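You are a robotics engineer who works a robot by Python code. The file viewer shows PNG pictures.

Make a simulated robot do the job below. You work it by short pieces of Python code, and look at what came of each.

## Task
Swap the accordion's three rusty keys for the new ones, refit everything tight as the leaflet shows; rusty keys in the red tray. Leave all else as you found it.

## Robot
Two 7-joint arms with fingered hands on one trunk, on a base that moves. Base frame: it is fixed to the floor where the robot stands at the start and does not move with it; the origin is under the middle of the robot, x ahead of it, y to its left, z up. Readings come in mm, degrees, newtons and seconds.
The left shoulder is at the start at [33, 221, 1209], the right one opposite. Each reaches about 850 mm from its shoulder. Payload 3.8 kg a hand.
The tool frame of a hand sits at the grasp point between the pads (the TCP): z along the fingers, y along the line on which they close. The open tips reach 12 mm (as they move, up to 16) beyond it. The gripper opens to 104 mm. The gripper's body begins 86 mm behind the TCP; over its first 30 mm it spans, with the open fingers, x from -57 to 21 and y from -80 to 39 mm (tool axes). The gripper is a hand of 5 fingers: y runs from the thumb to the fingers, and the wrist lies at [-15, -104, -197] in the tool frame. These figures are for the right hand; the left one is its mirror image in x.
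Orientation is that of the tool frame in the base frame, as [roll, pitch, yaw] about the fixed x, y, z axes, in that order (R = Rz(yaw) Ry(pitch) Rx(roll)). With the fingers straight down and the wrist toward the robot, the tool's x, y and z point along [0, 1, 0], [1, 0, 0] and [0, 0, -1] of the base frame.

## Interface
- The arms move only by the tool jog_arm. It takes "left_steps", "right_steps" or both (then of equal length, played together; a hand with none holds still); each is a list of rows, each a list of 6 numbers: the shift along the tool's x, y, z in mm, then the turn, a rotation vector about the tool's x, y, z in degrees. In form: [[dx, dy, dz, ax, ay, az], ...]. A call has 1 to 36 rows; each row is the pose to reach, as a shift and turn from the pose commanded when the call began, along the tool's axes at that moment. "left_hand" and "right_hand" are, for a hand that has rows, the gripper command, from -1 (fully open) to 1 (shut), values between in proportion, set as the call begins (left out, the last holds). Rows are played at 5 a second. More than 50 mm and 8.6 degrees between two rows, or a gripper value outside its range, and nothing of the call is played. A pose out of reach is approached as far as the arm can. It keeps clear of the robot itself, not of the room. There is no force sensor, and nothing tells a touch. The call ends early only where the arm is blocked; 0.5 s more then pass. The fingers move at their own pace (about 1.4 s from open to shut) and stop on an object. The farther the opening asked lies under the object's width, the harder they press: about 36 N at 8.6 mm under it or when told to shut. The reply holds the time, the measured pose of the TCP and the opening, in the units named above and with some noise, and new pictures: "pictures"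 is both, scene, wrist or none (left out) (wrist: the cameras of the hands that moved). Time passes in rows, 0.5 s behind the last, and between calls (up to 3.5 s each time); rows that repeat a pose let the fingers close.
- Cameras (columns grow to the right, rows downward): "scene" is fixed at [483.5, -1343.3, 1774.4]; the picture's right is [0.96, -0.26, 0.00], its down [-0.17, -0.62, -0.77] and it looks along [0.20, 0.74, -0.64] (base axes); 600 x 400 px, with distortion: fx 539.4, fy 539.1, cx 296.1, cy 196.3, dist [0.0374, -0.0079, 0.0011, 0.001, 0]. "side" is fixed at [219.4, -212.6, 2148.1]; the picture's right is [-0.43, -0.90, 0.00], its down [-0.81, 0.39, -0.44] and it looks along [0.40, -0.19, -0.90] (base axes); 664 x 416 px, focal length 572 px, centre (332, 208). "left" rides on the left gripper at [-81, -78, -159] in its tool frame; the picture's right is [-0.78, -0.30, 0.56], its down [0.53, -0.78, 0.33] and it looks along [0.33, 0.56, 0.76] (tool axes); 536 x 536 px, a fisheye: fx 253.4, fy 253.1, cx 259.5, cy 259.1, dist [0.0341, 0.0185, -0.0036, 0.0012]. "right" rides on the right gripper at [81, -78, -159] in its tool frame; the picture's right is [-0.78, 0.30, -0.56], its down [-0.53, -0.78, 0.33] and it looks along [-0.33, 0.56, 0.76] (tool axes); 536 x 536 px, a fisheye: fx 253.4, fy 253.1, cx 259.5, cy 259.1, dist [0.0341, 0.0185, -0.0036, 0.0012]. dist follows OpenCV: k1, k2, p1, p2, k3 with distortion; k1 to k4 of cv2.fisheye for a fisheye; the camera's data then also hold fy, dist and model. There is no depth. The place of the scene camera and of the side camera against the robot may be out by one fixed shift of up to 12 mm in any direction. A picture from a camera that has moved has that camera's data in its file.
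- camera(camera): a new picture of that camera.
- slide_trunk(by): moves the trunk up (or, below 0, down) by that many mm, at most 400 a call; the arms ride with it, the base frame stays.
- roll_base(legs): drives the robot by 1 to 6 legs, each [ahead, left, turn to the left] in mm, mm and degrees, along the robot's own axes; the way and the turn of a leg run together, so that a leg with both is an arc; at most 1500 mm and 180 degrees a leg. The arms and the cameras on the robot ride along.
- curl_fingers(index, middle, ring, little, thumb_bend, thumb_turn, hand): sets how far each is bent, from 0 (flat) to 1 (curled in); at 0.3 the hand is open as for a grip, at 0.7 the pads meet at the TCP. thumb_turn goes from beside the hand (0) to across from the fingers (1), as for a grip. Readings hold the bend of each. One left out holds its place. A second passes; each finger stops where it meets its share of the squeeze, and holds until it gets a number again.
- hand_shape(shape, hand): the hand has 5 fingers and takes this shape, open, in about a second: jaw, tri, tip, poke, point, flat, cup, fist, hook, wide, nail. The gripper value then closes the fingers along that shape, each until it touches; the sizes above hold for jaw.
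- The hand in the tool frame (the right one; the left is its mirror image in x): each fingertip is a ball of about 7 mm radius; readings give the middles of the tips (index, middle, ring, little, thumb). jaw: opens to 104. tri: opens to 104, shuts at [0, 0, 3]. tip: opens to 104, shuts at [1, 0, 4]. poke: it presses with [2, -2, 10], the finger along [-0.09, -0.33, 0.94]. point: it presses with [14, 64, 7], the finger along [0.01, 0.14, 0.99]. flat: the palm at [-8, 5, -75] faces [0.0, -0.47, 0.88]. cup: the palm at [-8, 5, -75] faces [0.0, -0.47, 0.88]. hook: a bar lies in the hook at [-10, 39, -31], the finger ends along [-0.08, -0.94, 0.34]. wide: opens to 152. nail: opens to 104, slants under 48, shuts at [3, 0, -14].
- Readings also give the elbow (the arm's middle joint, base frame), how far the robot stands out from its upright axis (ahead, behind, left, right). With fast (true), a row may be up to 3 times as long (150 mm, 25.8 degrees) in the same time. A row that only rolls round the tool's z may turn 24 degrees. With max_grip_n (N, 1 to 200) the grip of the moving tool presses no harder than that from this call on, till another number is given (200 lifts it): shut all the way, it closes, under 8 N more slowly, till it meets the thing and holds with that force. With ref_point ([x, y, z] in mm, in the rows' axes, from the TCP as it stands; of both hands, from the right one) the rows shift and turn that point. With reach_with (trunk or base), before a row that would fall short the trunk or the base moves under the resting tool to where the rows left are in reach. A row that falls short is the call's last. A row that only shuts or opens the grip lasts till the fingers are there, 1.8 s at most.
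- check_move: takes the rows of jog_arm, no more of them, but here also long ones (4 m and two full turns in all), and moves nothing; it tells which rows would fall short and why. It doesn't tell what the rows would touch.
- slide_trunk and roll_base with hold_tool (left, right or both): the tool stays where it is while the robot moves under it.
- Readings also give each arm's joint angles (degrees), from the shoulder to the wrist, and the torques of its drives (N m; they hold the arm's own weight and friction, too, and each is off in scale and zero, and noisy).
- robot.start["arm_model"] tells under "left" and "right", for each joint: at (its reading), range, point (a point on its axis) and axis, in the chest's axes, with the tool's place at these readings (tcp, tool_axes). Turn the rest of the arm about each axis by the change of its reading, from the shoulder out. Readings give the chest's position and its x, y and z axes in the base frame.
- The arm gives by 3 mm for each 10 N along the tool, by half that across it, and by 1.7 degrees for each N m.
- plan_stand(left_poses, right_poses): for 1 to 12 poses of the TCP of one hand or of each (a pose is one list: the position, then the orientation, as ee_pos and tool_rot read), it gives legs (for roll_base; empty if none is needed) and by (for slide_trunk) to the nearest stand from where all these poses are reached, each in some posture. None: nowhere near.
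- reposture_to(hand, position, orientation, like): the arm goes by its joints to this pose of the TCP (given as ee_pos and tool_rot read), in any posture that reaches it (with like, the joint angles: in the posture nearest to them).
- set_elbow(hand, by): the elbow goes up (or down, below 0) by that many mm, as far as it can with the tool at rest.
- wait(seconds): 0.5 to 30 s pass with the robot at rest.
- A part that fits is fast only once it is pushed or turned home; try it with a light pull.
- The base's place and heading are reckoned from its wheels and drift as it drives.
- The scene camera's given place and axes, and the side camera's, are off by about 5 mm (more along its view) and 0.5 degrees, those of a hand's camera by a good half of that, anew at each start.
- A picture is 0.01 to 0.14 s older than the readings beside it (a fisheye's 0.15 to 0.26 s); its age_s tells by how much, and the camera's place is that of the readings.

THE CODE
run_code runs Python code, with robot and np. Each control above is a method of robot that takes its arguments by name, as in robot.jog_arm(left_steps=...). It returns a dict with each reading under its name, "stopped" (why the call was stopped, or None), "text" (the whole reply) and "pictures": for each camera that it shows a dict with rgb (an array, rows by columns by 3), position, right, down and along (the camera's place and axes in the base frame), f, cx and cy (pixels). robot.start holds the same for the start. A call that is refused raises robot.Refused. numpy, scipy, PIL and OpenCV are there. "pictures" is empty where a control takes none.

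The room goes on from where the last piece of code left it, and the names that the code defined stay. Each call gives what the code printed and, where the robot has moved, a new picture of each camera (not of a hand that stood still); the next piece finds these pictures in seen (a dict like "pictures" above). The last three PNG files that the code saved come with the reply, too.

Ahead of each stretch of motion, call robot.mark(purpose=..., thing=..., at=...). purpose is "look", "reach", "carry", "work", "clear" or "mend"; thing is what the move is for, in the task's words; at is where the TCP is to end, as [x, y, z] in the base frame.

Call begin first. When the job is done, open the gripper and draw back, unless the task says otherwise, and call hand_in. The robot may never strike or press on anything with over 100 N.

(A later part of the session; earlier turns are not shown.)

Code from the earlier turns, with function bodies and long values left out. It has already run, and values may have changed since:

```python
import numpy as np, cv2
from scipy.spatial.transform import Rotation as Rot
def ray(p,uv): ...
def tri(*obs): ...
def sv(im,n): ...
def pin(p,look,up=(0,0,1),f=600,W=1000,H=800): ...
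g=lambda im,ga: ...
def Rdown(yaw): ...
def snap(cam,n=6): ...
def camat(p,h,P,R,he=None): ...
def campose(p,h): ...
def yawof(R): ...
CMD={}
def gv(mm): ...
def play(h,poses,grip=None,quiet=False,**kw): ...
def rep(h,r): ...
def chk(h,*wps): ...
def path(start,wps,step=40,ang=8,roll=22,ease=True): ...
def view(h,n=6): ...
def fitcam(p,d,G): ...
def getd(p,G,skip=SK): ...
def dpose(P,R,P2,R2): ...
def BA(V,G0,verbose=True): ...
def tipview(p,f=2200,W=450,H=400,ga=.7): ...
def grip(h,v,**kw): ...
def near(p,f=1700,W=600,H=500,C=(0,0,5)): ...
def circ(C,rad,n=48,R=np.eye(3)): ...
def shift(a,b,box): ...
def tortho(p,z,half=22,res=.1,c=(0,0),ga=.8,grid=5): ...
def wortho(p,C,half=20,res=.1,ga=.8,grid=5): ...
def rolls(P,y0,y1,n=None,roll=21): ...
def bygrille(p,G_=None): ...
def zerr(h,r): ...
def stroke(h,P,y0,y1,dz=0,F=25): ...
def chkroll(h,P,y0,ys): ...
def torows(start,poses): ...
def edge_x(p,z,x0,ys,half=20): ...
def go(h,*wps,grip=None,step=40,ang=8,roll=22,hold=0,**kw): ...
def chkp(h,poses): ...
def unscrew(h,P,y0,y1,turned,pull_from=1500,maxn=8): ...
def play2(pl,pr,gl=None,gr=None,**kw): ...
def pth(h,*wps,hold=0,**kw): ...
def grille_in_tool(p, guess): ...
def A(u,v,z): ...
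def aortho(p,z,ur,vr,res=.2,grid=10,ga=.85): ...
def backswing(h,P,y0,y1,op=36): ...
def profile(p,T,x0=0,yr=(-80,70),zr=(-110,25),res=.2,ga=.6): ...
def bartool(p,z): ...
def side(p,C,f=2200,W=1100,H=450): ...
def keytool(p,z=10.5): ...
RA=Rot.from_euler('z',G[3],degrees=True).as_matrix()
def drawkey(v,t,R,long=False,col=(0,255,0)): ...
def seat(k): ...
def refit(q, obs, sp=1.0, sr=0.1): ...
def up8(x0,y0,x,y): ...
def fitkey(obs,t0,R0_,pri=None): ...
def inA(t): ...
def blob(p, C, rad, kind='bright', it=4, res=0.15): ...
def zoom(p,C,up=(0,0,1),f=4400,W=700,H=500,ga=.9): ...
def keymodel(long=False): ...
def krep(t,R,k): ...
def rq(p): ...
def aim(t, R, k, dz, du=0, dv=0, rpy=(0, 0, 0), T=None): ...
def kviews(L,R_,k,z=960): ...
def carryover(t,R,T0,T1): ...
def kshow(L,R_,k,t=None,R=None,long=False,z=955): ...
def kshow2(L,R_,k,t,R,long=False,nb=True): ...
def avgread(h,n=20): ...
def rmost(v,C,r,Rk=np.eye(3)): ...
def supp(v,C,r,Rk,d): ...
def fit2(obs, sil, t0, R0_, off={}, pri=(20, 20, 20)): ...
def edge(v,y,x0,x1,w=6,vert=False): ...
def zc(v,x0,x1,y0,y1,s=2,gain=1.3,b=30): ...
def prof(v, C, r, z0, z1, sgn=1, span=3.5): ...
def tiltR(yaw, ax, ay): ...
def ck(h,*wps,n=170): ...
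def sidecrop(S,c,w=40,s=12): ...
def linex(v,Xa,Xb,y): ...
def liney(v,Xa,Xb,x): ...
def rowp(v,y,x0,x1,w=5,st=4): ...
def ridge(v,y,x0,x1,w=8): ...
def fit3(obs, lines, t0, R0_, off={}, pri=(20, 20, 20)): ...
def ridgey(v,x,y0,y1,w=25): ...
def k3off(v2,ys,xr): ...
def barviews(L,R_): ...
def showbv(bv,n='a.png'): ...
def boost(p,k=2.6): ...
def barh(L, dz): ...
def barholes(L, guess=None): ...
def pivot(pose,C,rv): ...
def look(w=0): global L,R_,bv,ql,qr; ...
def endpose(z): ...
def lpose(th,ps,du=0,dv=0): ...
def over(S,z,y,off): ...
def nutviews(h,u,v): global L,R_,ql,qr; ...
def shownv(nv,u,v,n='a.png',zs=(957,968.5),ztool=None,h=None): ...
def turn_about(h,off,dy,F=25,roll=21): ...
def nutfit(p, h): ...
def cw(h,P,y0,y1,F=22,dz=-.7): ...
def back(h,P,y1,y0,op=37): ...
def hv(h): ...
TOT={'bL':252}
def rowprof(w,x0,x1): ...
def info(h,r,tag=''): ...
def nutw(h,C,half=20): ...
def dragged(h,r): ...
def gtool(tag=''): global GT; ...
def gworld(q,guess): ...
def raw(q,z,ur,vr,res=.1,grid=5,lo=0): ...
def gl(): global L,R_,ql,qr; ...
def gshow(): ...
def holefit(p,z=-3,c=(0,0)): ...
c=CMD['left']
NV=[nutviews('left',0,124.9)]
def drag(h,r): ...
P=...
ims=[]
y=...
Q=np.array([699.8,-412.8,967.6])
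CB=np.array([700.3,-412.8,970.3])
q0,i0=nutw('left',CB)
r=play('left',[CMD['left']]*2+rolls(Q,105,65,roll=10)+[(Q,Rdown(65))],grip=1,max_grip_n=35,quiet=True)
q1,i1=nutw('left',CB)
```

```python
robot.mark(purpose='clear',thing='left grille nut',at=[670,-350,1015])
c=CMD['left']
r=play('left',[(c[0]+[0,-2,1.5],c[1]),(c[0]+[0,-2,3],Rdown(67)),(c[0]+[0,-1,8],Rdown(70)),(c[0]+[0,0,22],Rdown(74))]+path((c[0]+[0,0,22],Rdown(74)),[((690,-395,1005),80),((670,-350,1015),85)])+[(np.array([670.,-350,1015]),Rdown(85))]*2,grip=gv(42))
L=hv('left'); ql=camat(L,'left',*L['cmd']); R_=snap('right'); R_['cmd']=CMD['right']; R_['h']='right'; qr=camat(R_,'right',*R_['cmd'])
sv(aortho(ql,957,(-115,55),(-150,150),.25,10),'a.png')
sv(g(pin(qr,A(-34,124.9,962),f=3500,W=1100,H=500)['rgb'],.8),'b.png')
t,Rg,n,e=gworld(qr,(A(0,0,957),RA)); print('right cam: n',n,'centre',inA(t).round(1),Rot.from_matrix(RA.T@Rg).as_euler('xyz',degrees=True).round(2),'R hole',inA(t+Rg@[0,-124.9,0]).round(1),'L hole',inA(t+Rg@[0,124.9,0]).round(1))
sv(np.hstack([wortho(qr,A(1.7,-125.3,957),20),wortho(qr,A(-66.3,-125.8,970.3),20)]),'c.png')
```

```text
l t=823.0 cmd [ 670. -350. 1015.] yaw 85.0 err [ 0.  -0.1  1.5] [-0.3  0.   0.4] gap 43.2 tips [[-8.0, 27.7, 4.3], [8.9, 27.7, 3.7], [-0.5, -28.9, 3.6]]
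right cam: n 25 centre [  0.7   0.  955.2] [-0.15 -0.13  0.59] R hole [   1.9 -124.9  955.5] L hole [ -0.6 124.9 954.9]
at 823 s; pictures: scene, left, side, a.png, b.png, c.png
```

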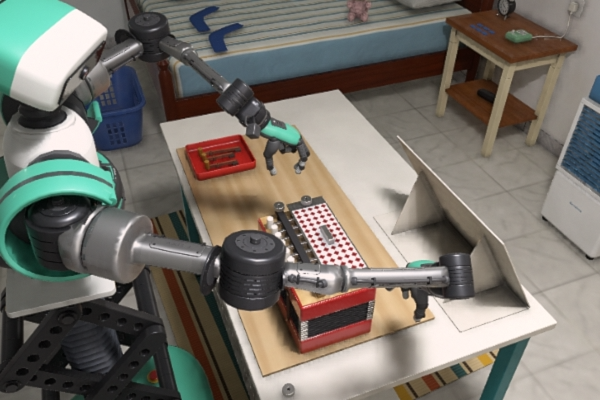

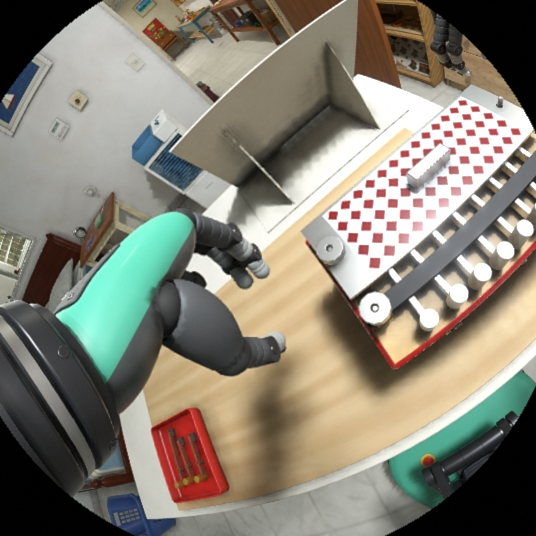

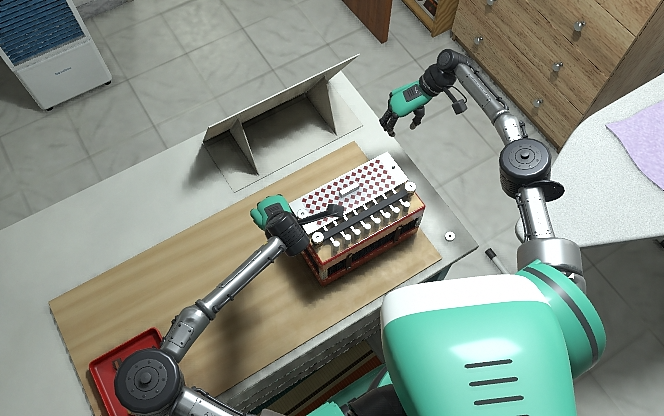

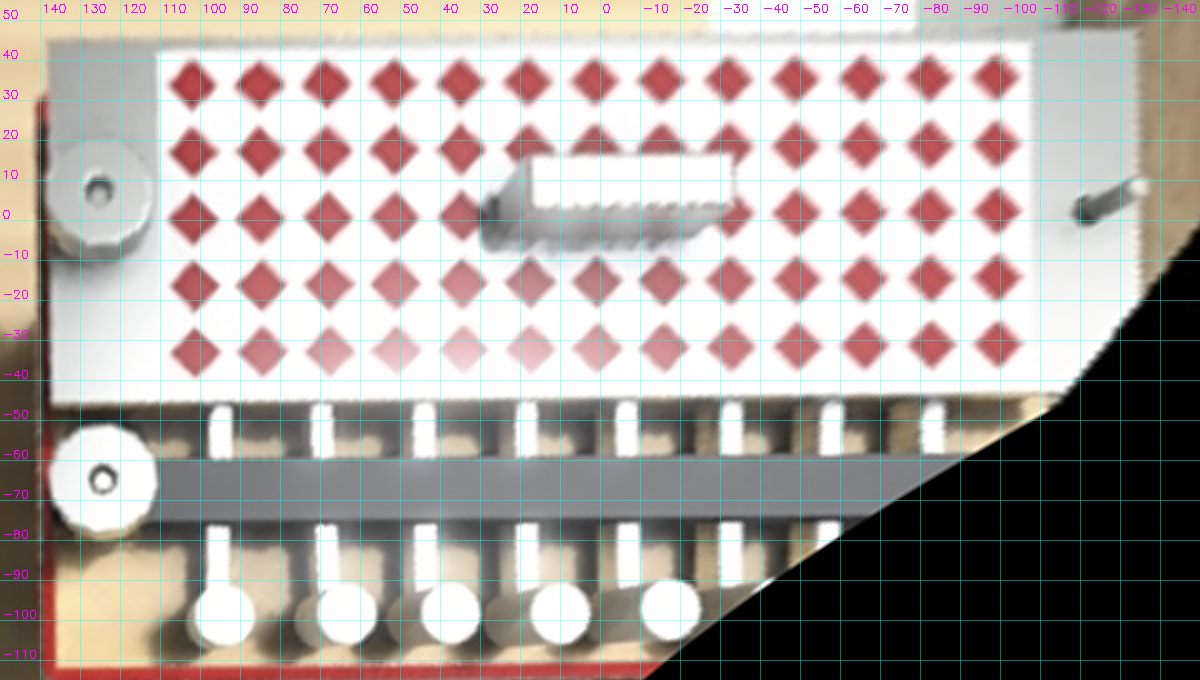

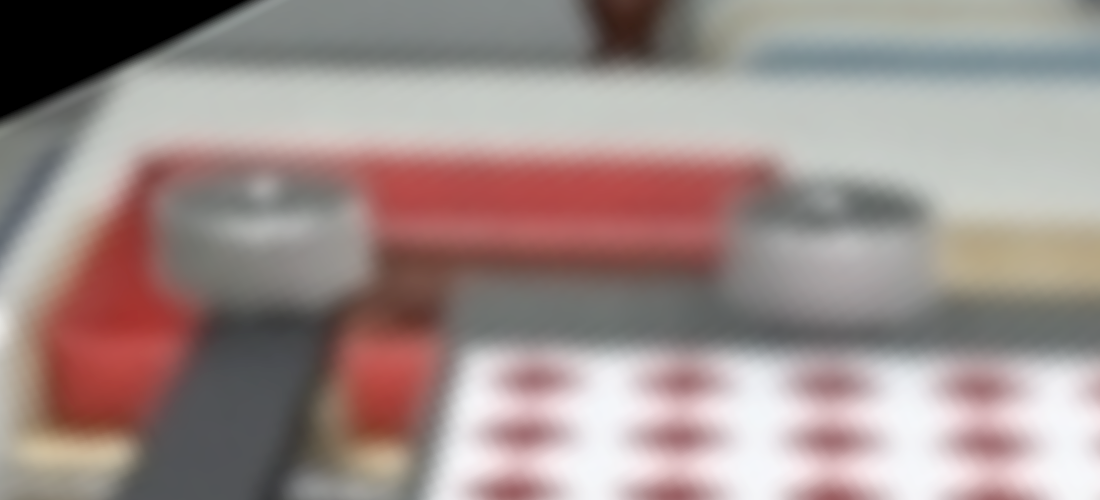

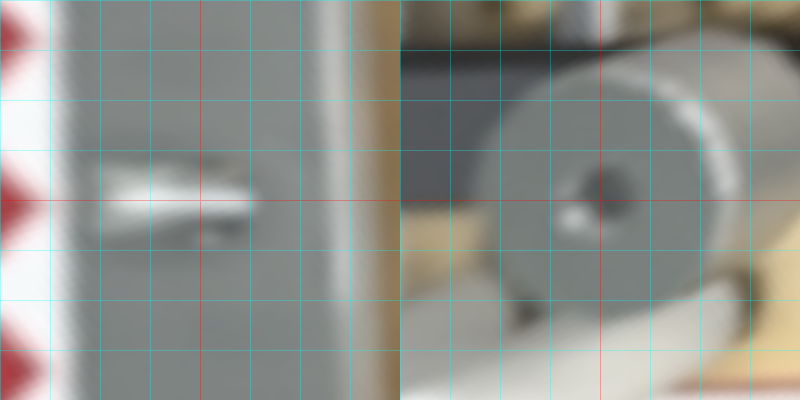

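```python
robot.mark(purpose='reach',thing='right grille nut',at=[544.3,-753,774.7])
r=go('right',((665,-765,890),130),((555,-756,835),100),((544.3,-753,800),95),hold=2)
Rv=view('right'); q=camat(Rv,'right',*Rv['cmd'])
sv(wortho(q,(544.3,-753,778),25),'a.png'); uv,C=blob(q,(544.3,-753,778),3.2,'dark'); print(C)
```

```text
r t=826.0 cmd [ 544.3 -753.   800. ] yaw 95.0 err [-2.1  0.1  0.4] [ 0.2 -0.1 -0. ] gap 39.1 tips [[9.1, 27.2, 3.5], [-9.7, 26.7, 4.2], [0.4, -29.2, 2.3]]
[ 544.56 -752.97  778.  ]
at 826 s; pictures: scene, right, side, a.png
```

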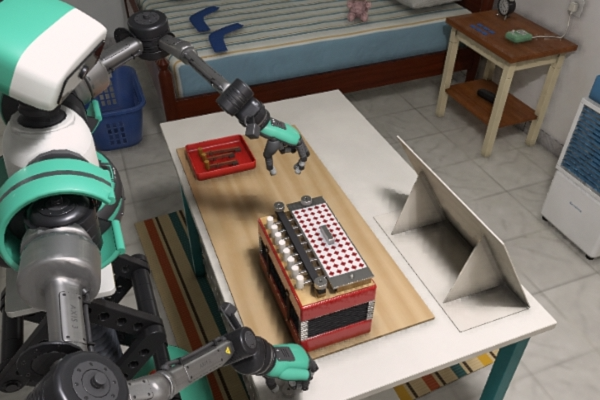

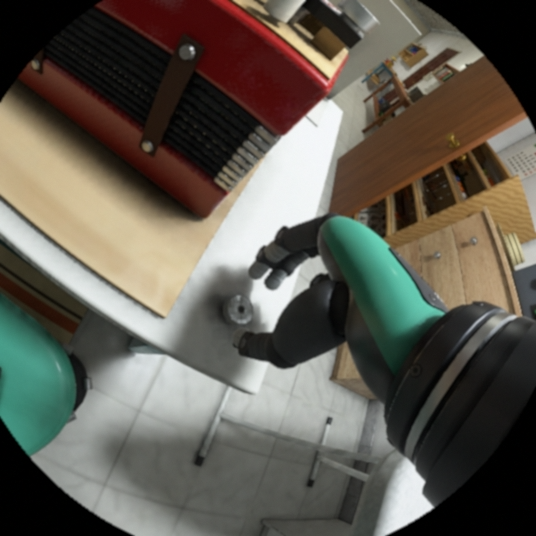

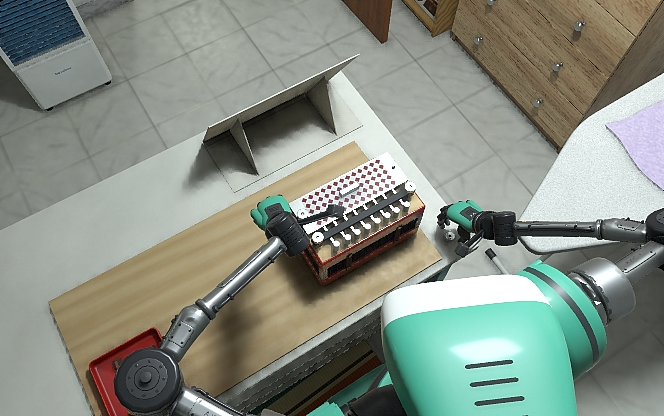

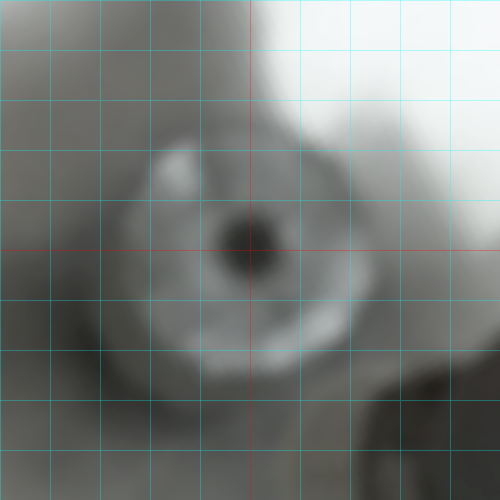

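```python
P=np.array([544.6,-753,774.7])
r=go('right',((544.5,-753,786),95),(P,95,6))
r=play('right',[CMD['right']]*3,grip=1,max_grip_n=20)
SR=np.array([709.5,-661.9,0])
robot.mark(purpose='carry',thing='right grille nut',at=[709.5,-661.9,972])
r=go('right',(P+[0,0,14],95,7))
Rv=view('right'); i0=tortho(Rv,-3.3); OFF=holefit(Rv,-3.3); print(OFF); OFF[2]=0
if r['right_finger_gap']>11 and np.linalg.norm(OFF)<4:
    r=go('right',((590,-760,900),130),((660,-738,1000),185),((704,-675,1000),234),(over(SR,990,246,OFF),246),(over(SR,982,246,OFF),246,5),hold=2)
    Rv=view('right'); q=camat(Rv,'right',*Rv['cmd'])
    a=aortho(q,956.7,(-85,25),(-150,-85),.12,5); b=aortho(q,985.3,(-85,25),(-150,-85),.12,5); sv(np.hstack([a,b]),'a.png')
    L=hv('left'); ql=camat(L,'left',*L['cmd']); ws=[]
    for qq in (q,ql):
        w=pin(qq,A(1.8,-125.2,968),f=11*np.linalg.norm(qq['position']-A(0,-125,968)),W=600,H=600); w['rgb']=g(w['rgb'],.75).copy(); ws.append(w)
    shownv(ws,1.8,-125.2,'b.png'); sv(np.hstack([i0,tortho(Rv,-3.3)]),'c.png')
else: sv(i0,'b.png')
```

```text
r t=827.1 cmd [ 544.6 -753.   774.7] yaw 95.0 err [-0.3 -1.1  1. ] [ 0.2 -0.1 -0. ] gap 39.1 tips [[9.1, 27.2, 3.5], [-9.7, 26.7, 4.2], [0.4, -29.2, 2.3]]
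r t=828.8 cmd [ 544.6 -753.   774.7] yaw 95.0 err [-0.5 -1.   1.1] [ 0.1 -0.1 -0. ] gap 16.5 tips [[9.0, 15.2, 3.7], [-8.1, 16.5, 3.2], [1.0, -15.8, 3.3]]
r t=829.8 cmd [ 544.6 -753.   788.7] yaw 95.0 err [-0.3  0.5  0.6] [ 0.2 -0.1 -0. ] gap 16.5 tips [[9.0, 15.2, 3.7], [-7.8, 15.6, 4.2], [-0.1, -16.5, 2.2]]
[-0.29  0.39 -3.3 ]
r t=835.0 cmd [ 709.7 -662.3  982. ] yaw -114.0 err [ 0.7  0.7 -0.5] [-0.1  0.3 -0.3] gap 15.4 tips [[8.7, 12.4, 3.5], [-10.2, 15.9, 4.2], [-1.8, -16.2, 2.5]]
at 835 s; pictures: scene, right, side, a.png, b.png, c.png
```

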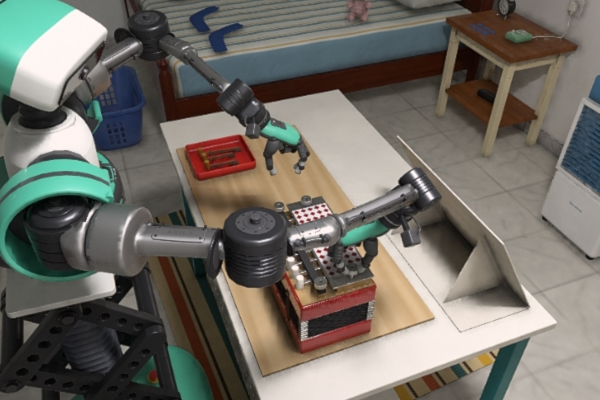

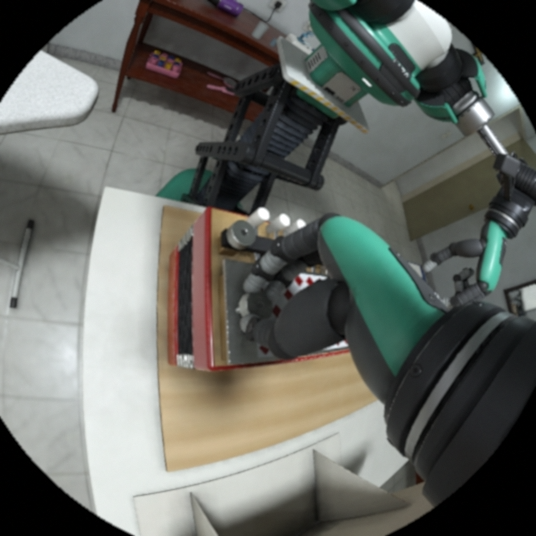

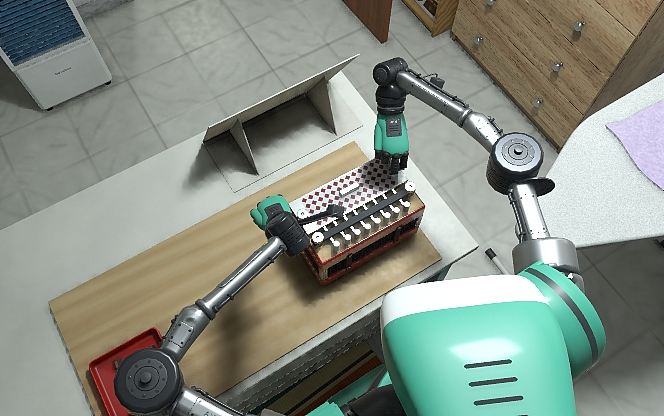

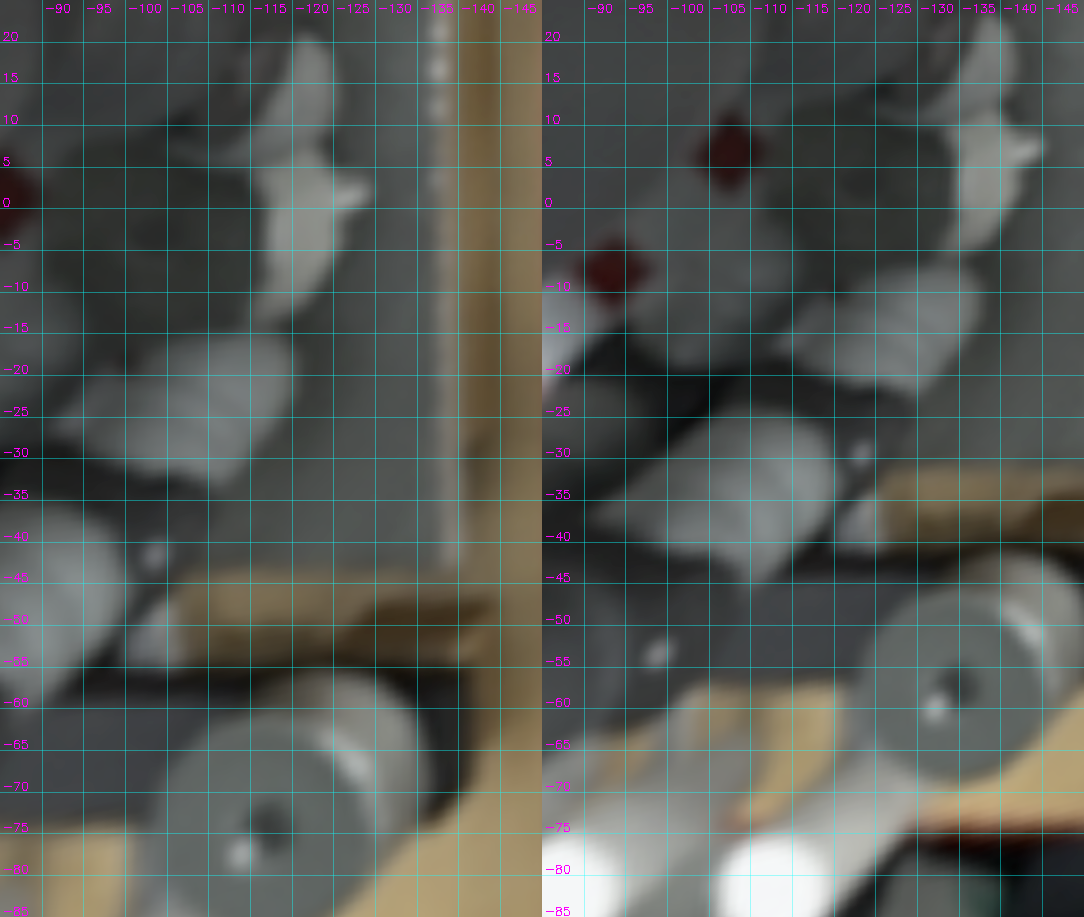

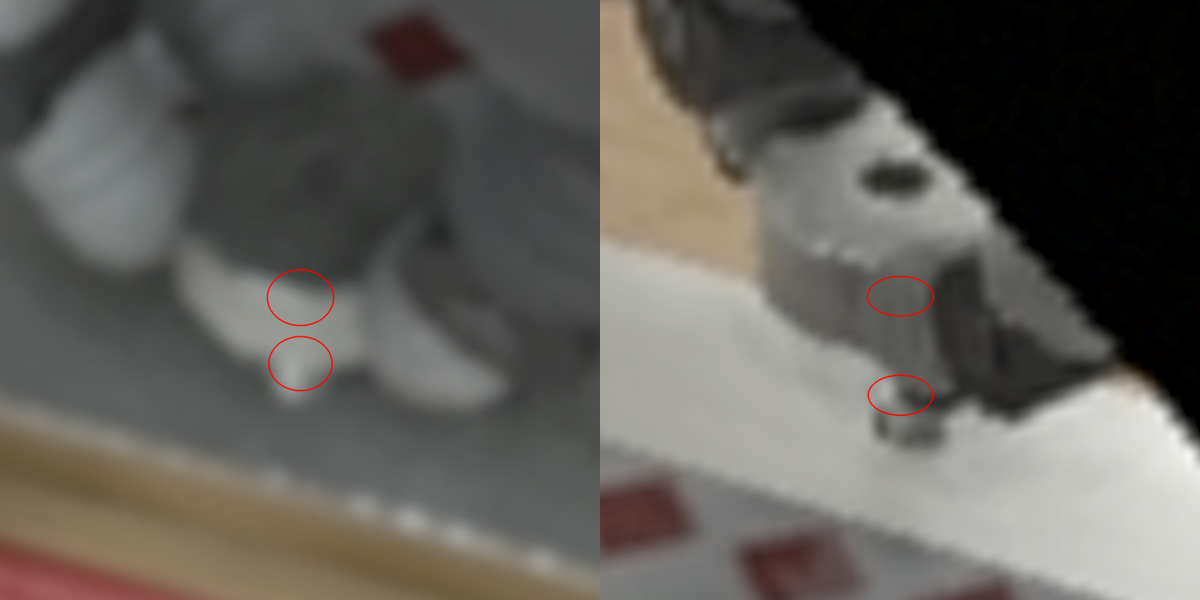

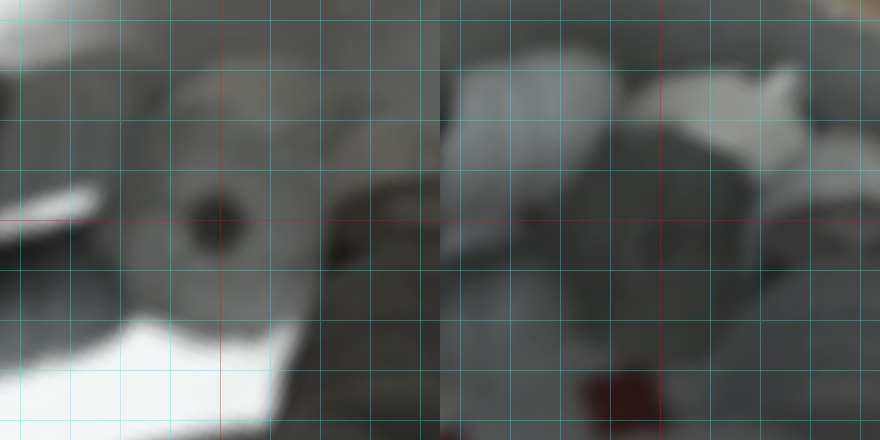

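```python
F0=A(1.8,-125.2,956.7)
def fix(w,uv):
    w=dict(w); o,d=ray(w,uv); s=(F0-o)@d; w['position']=w['position']+(F0-(o+d*s)); return w
for fr,fl in (((293,380),(310,423)),((294,376),(309,420))):
    X,e=tri((fix(ws[0],fr),(317,175)),(fix(ws[1],fl),(297,177))); print(RA.T@(X-F0),e)
sv(np.hstack([cv2.resize(g(w['rgb'][300:480,210:390],1.2),None,fx=3,fy=3) for w in ws]),'a.png')
```

```text
[ 0.63  2.83 29.57] [0.61 0.61]
[ 0.6   2.66 29.13] [0.6 0.6]
at 835 s; pictures: a.png
```

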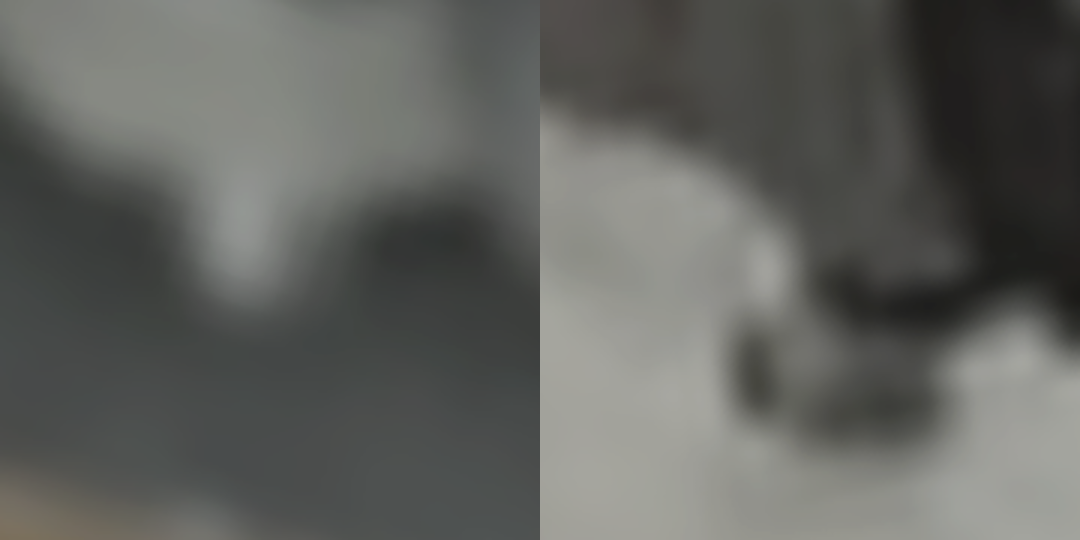

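```python
c=CMD['right']; P=c[0]+RA@[-.5,-2.3,0]
r=go('right',(P+[0,0,-.5],246),(P+[0,0,-1.5],246),(P+[0,0,-7.5],246,2),hold=2); info('right',r)
Rv2=view('right'); q=camat(Rv2,'right',*Rv2['cmd'])
L=hv('left'); ql=camat(L,'left',*L['cmd']); ws=[]
for qq in (q,ql):
    w=pin(qq,A(1.8,-125.2,968),f=11*np.linalg.norm(qq['position']-A(0,-125,968)),W=600,H=600); w['rgb']=g(w['rgb'],.75).copy(); ws.append(w)
shownv(ws,1.8,-125.2,'b.png'); sv(np.hstack([tortho(Rv,-3.3,ga=.6),tortho(Rv2,-3.3,ga=.6)]),'c.png')
```

```text
r t=836.6 cmd [ 709.3 -664.6  974.5] yaw -114.0 err [ 0.4 -1.7 -0.9] [-0.1  0.3 -0.3] gap 15.0 tips [[8.7, 12.4, 3.5], [-8.7, 15.8, 4.7], [-1.8, -16.2, 2.5]]
 t 836.6 yaw -114 err [-0.4 -0.5  0.5] rot [-0.1  0.3 -0.3] gap 15.0 tq [0.37, -0.65, -0.12] tips [[8.7, 12.4, 3.5], [-8.7, 15.8, 4.7], [-1.8, -16.2, 2.5]]
at 837 s; pictures: scene, right, side, b.png, c.png
```

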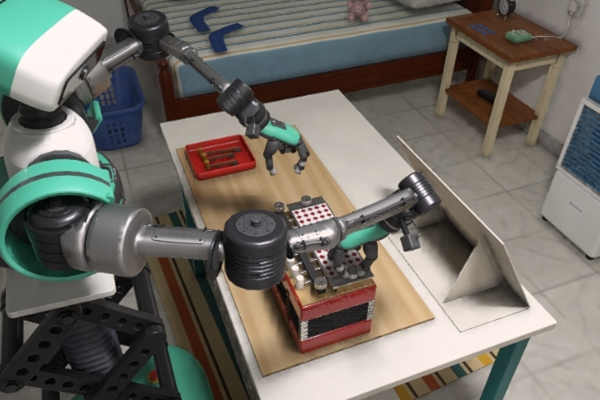

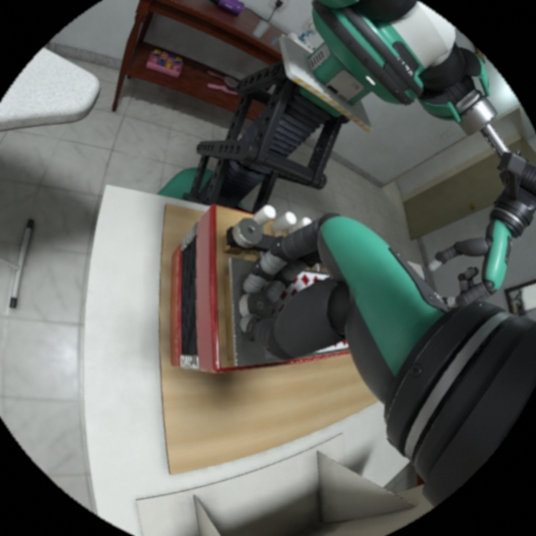

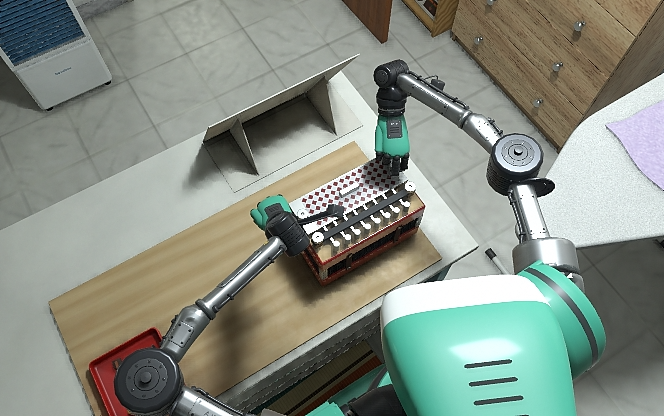

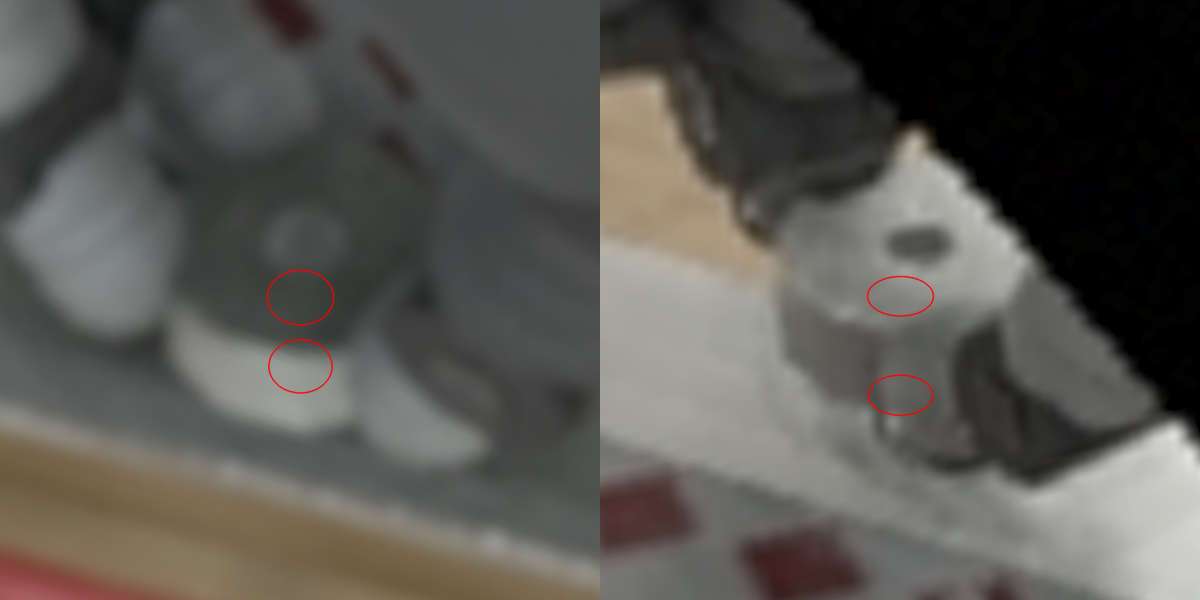

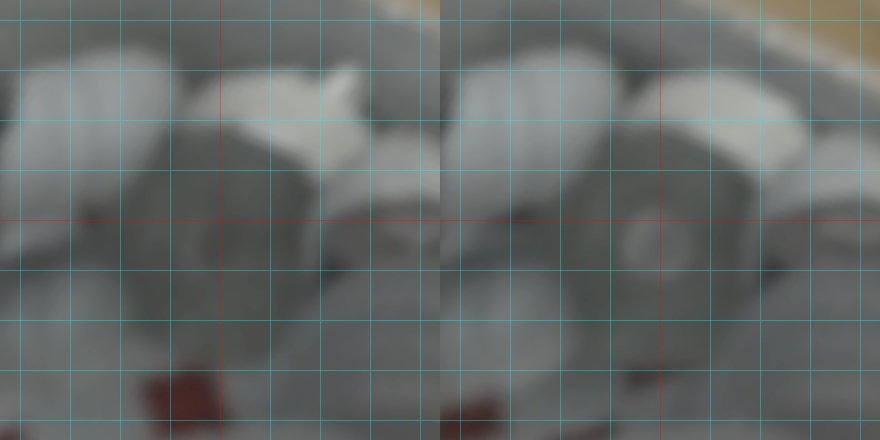

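```python
robot.mark(purpose='work',thing='right grille nut',at=[709.6,-662.2,967.3])
c=CMD['right']; P=np.r_[c[0][:2],970.0]
r=go('right',(P,246,2.5)); info('right',r)
r=turn_about('right',np.array([-2.1,.4,0]),-256,F=22); info('right',r); TOT['gR']=256
def lv():
    L=hv('left'); ql=camat(L,'left',*L['cmd']); return g(pin(ql,A(1.8,-125.2,966),f=3300,W=400,H=400)['rgb'],.75)
ims=[tortho(hv('right'),-3,res=.125,ga=.6)]; im2=[lv()]
for k in range(4):
    P=np.array([709.6,-662.2,970.3-.7*k])
    r=back('right',P,-10,250)
    r=cw('right',P,250,-10); b=hv('right'); info('right',r,'cw'); TOT['gR']+=260
    ims.append(tortho(b,P[2]-.7-973,res=.125,ga=.6)); im2.append(lv())
    if r['stopped'] or drag('right',r)>4: break
while len(ims)<6: ims.append(ims[0]*0); im2.append(im2[0]*0)
sv(np.vstack([np.hstack(ims[:3]),np.hstack(ims[3:])]),'a.png'); sv(np.vstack([np.hstack(im2[:3]),np.hstack(im2[3:])]),'b.png'); print(TOT)
```

```text
r t=837.3 cmd [ 709.3 -664.6  970. ] yaw -114.0 err [-0.2  0.6  1.6] [-0.   0.2 -0.3] gap 14.9 tips [[8.7, 12.4, 3.5], [-7.8, 16.1, 3.3], [-1.8, -16.2, 2.5]]
 t 837.3 yaw -114 err [-0.6  0.6  2.4] rot [-0.   0.2 -0.3] gap 14.9 tq [-0.03, -0.52, -0.13] tips [[8.7, 12.4, 3.5], [-7.8, 16.1, 3.3], [-1.8, -16.2, 2.5]]
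r t=840.6 cmd [ 711.9 -662.5  970. ] yaw -10.0 err [-1.3  0.7  2.1] [-0.  -0.2  0.1] gap 13.7 tips [[8.7, 13.1, 3.5], [-8.2, 14.5, 3.1], [0.1, -15.7, 2.9]]
 t 840.6 yaw -10 err [-1.1  0.6  1.4] rot [-0.  -0.2  0.1] gap 13.7 tq [-0.39, -0.6, -0.11] tips [[8.7, 13.1, 3.5], [-8.2, 14.5, 3.1], [0.1, -15.7, 2.9]]
cw t 850.0 yaw -10 err [0.1 1.1 0.1] rot [-0.1 -0.6 -0.1] gap 16.1 tq [-0.91, -1.11, -0.07] tips [[9.3, 14.2, 2.5], [-10.1, 14.5, 4.0], [-0.5, -16.2, 2.7]]
cw t 859.2 yaw -10 err [-1.3  0.8 -0.3] rot [-0.1 -0.3  0.3] gap 16.5 tq [-0.81, -0.54, -0.06] tips [[7.4, 15.1, 4.0], [-8.3, 13.8, 2.8], [-0.3, -16.1, 3.5]]
cw t 869.1 yaw -10 err [ 0.4 -0.2  0.5] rot [-0.2 -0.3 -0.5] gap 15.7 tq [0.67, -1.88, -0.27] tips [[9.3, 13.0, 3.2], [-9.4, 14.5, 3.7], [2.7, -16.7, 2.8]]
cw t 878.4 yaw -10 err [1.  0.1 1.4] rot [ 0.  -0.4 -0.1] gap 15.9 tq [0.54, -1.55, -0.23] tips [[9.3, 12.0, 2.7], [-7.8, 14.4, 3.0], [0.9, -16.6, 2.0]]
{'bL': 1547, 'bR': 1556, 'gL': 1524, 'gR': 1296}
at 878 s; pictures: scene, right, side, a.png, b.png
```

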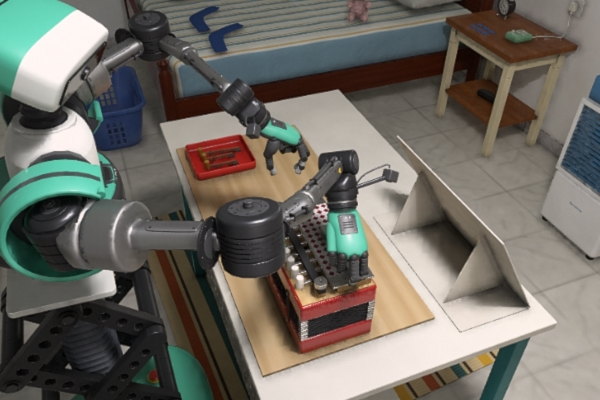

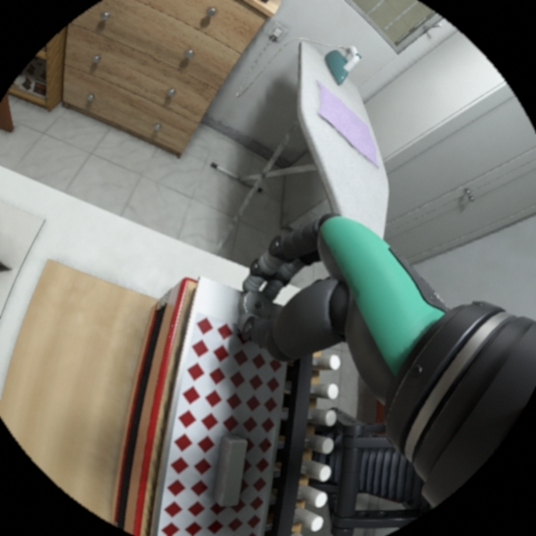

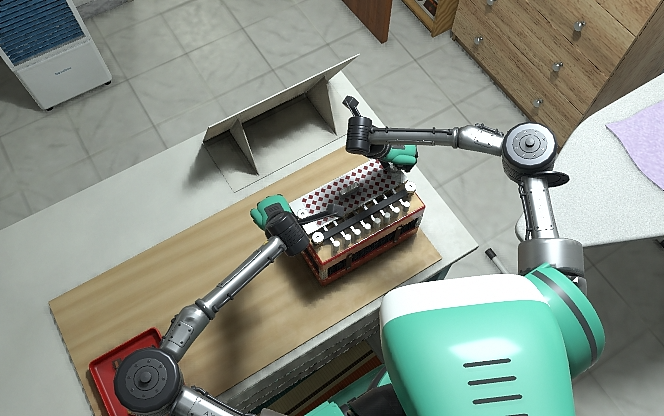

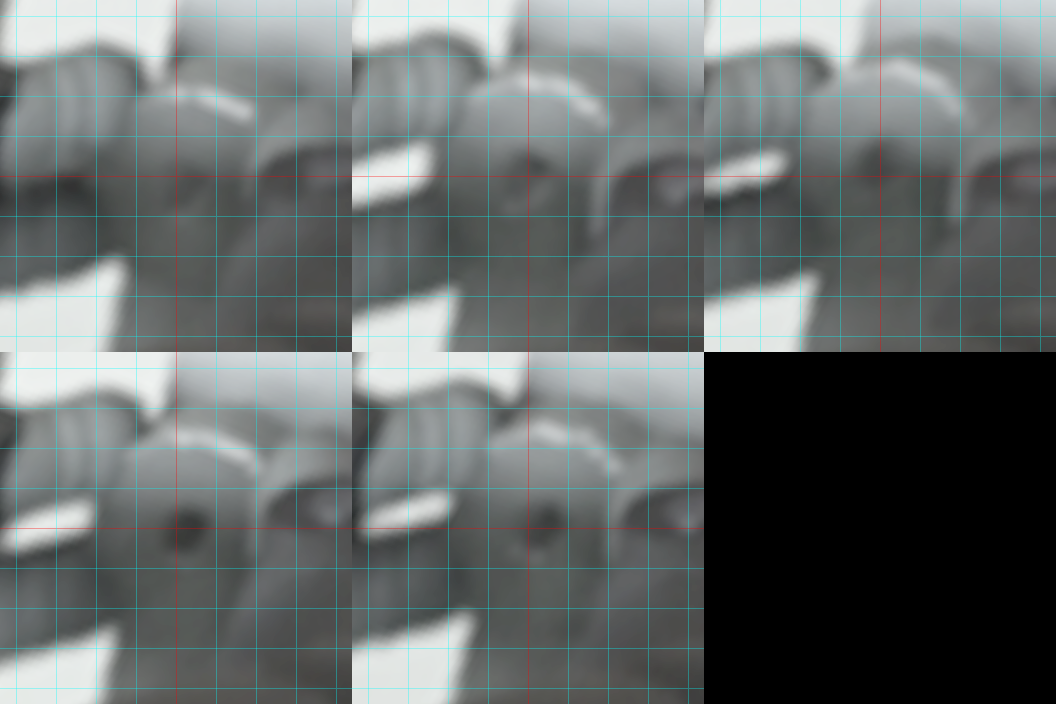

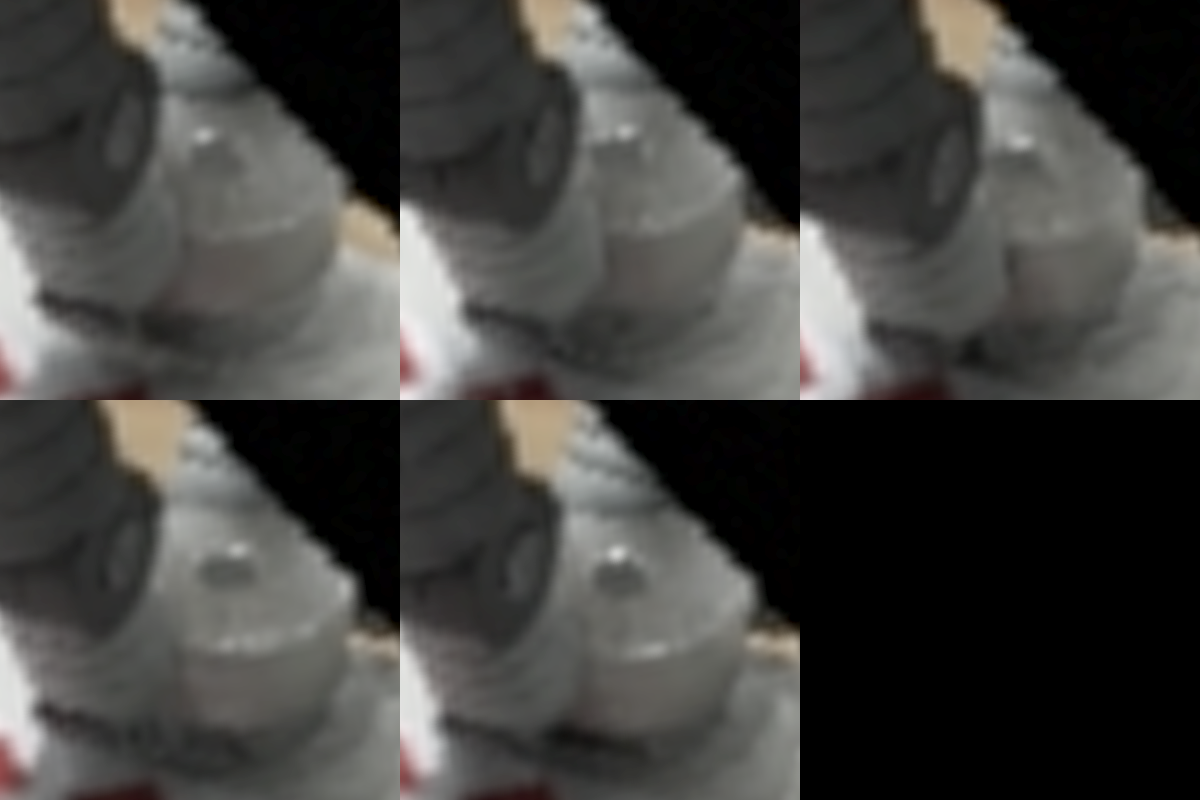

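```python
P=np.array([709.6,-662.2,967.6]); Q=P+[0,0,-.4]
r=back('right',P,-10,250); ims=[]; im2=[]
r=play('right',[CMD['right'],(Q,Rdown(250))]+rolls(Q,250,70),grip=1,max_grip_n=30,quiet=True); info('right',r); ims.append(tortho(hv('right'),-2.3,res=.125)); TOT['gR']+=180; im2.append(lv())
y=70
for y1 in (40,15,-10):
    if drag('right',r)>4.5: break
    r=play('right',rolls(Q,y,y1,roll=15),quiet=True); info('right',r); ims.append(tortho(hv('right'),-2.3,res=.125)); TOT['gR']+=y-y1; y=y1; im2.append(lv())
    if r['stopped']: break
sv(np.hstack(ims),'a.png'); sv(np.hstack(im2),'b.png'); print(TOT,y)
```

```text
t 887.0 yaw 70 err [-2.2  2.8 -0.1] rot [ 0.1 -0.5 -0. ] gap 15.3 tq [-1.66, -1.36, -0.17] tips [[6.7, 15.0, 3.7], [-10.5, 13.8, 3.0], [0.1, -15.5, 1.9]]
 t 888.0 yaw 40 err [ 1.2  4.  -0.4] rot [ 0.  -0.5  0.3] gap 15.2 tq [-0.92, -2.54, -0.22] tips [[8.1, 13.2, 3.2], [-12.0, 15.7, 2.7], [-5.7, -14.8, 1.9]]
{'bL': 1547, 'bR': 1556, 'gL': 1524, 'gR': 1506} 40
at 888 s; pictures: scene, right, side, a.png, b.png
```

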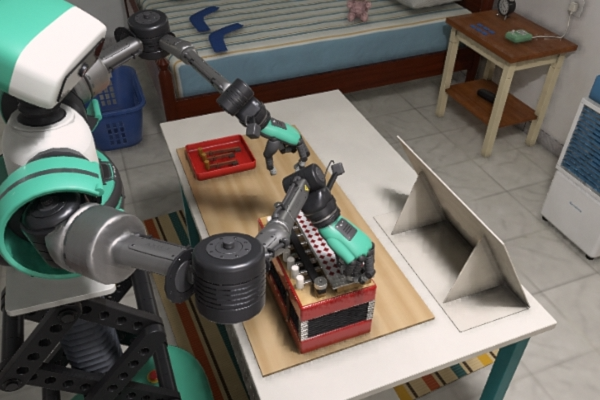

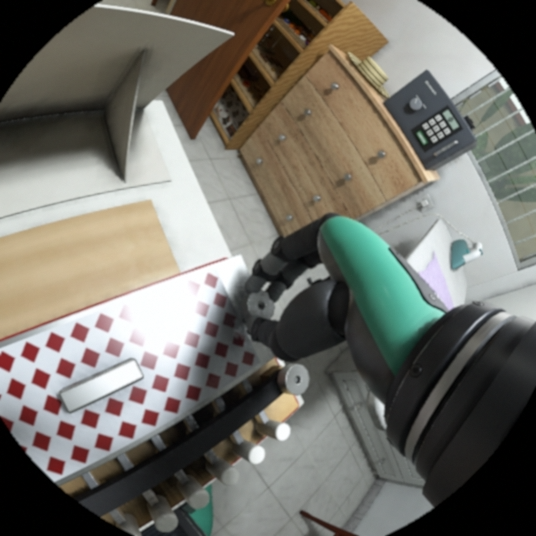

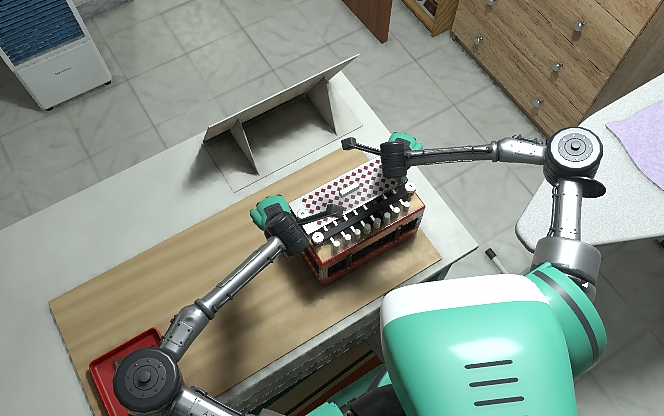

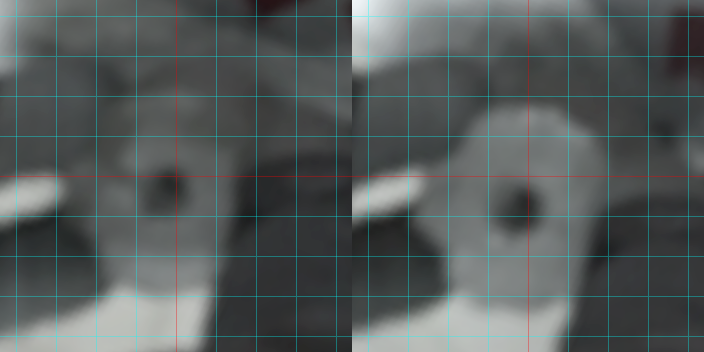

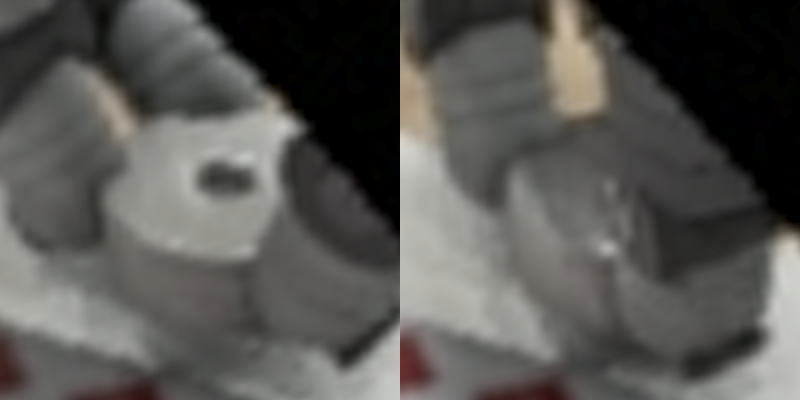

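```python
CB=np.array([709.6,-662.0,970.3])
r=back('right',Q,40,100); r=play('right',[CMD['right']],quiet=True); info('right',r)
q0,i0=nutw('right',CB); j0=lv()
r=play('right',[CMD['right']]*2+rolls(Q,100,72,roll=10)+[(Q,Rdown(72))],grip=1,max_grip_n=35,quiet=True); info('right',r)
q1,i1=nutw('right',CB); j1=lv()
sv(np.vstack([np.hstack([i0,i1]),np.hstack([j0,j1])]),'a.png')
```

```text
t 890.7 yaw 100 err [-0.4 -0.7 -0.1] rot [-0.2 -0.2 -0.3] gap 36.7 tq [-0.42, 0.47, -0.05] tips [[7.6, 25.5, 3.9], [-9.3, 25.0, 3.6], [0.2, -27.3, 3.3]]
 t 893.2 yaw 72 err [-3.1 -4.2 -0.1] rot [-0.1 -0.1 -0.1] gap 14.5 tq [-1.07, 1.64, 0.29] tips [[2.7, 18.5, 3.3], [-10.0, 7.9, 1.3], [0.7, -13.8, 1.6]]
at 893 s; pictures: scene, right, side, a.png
```

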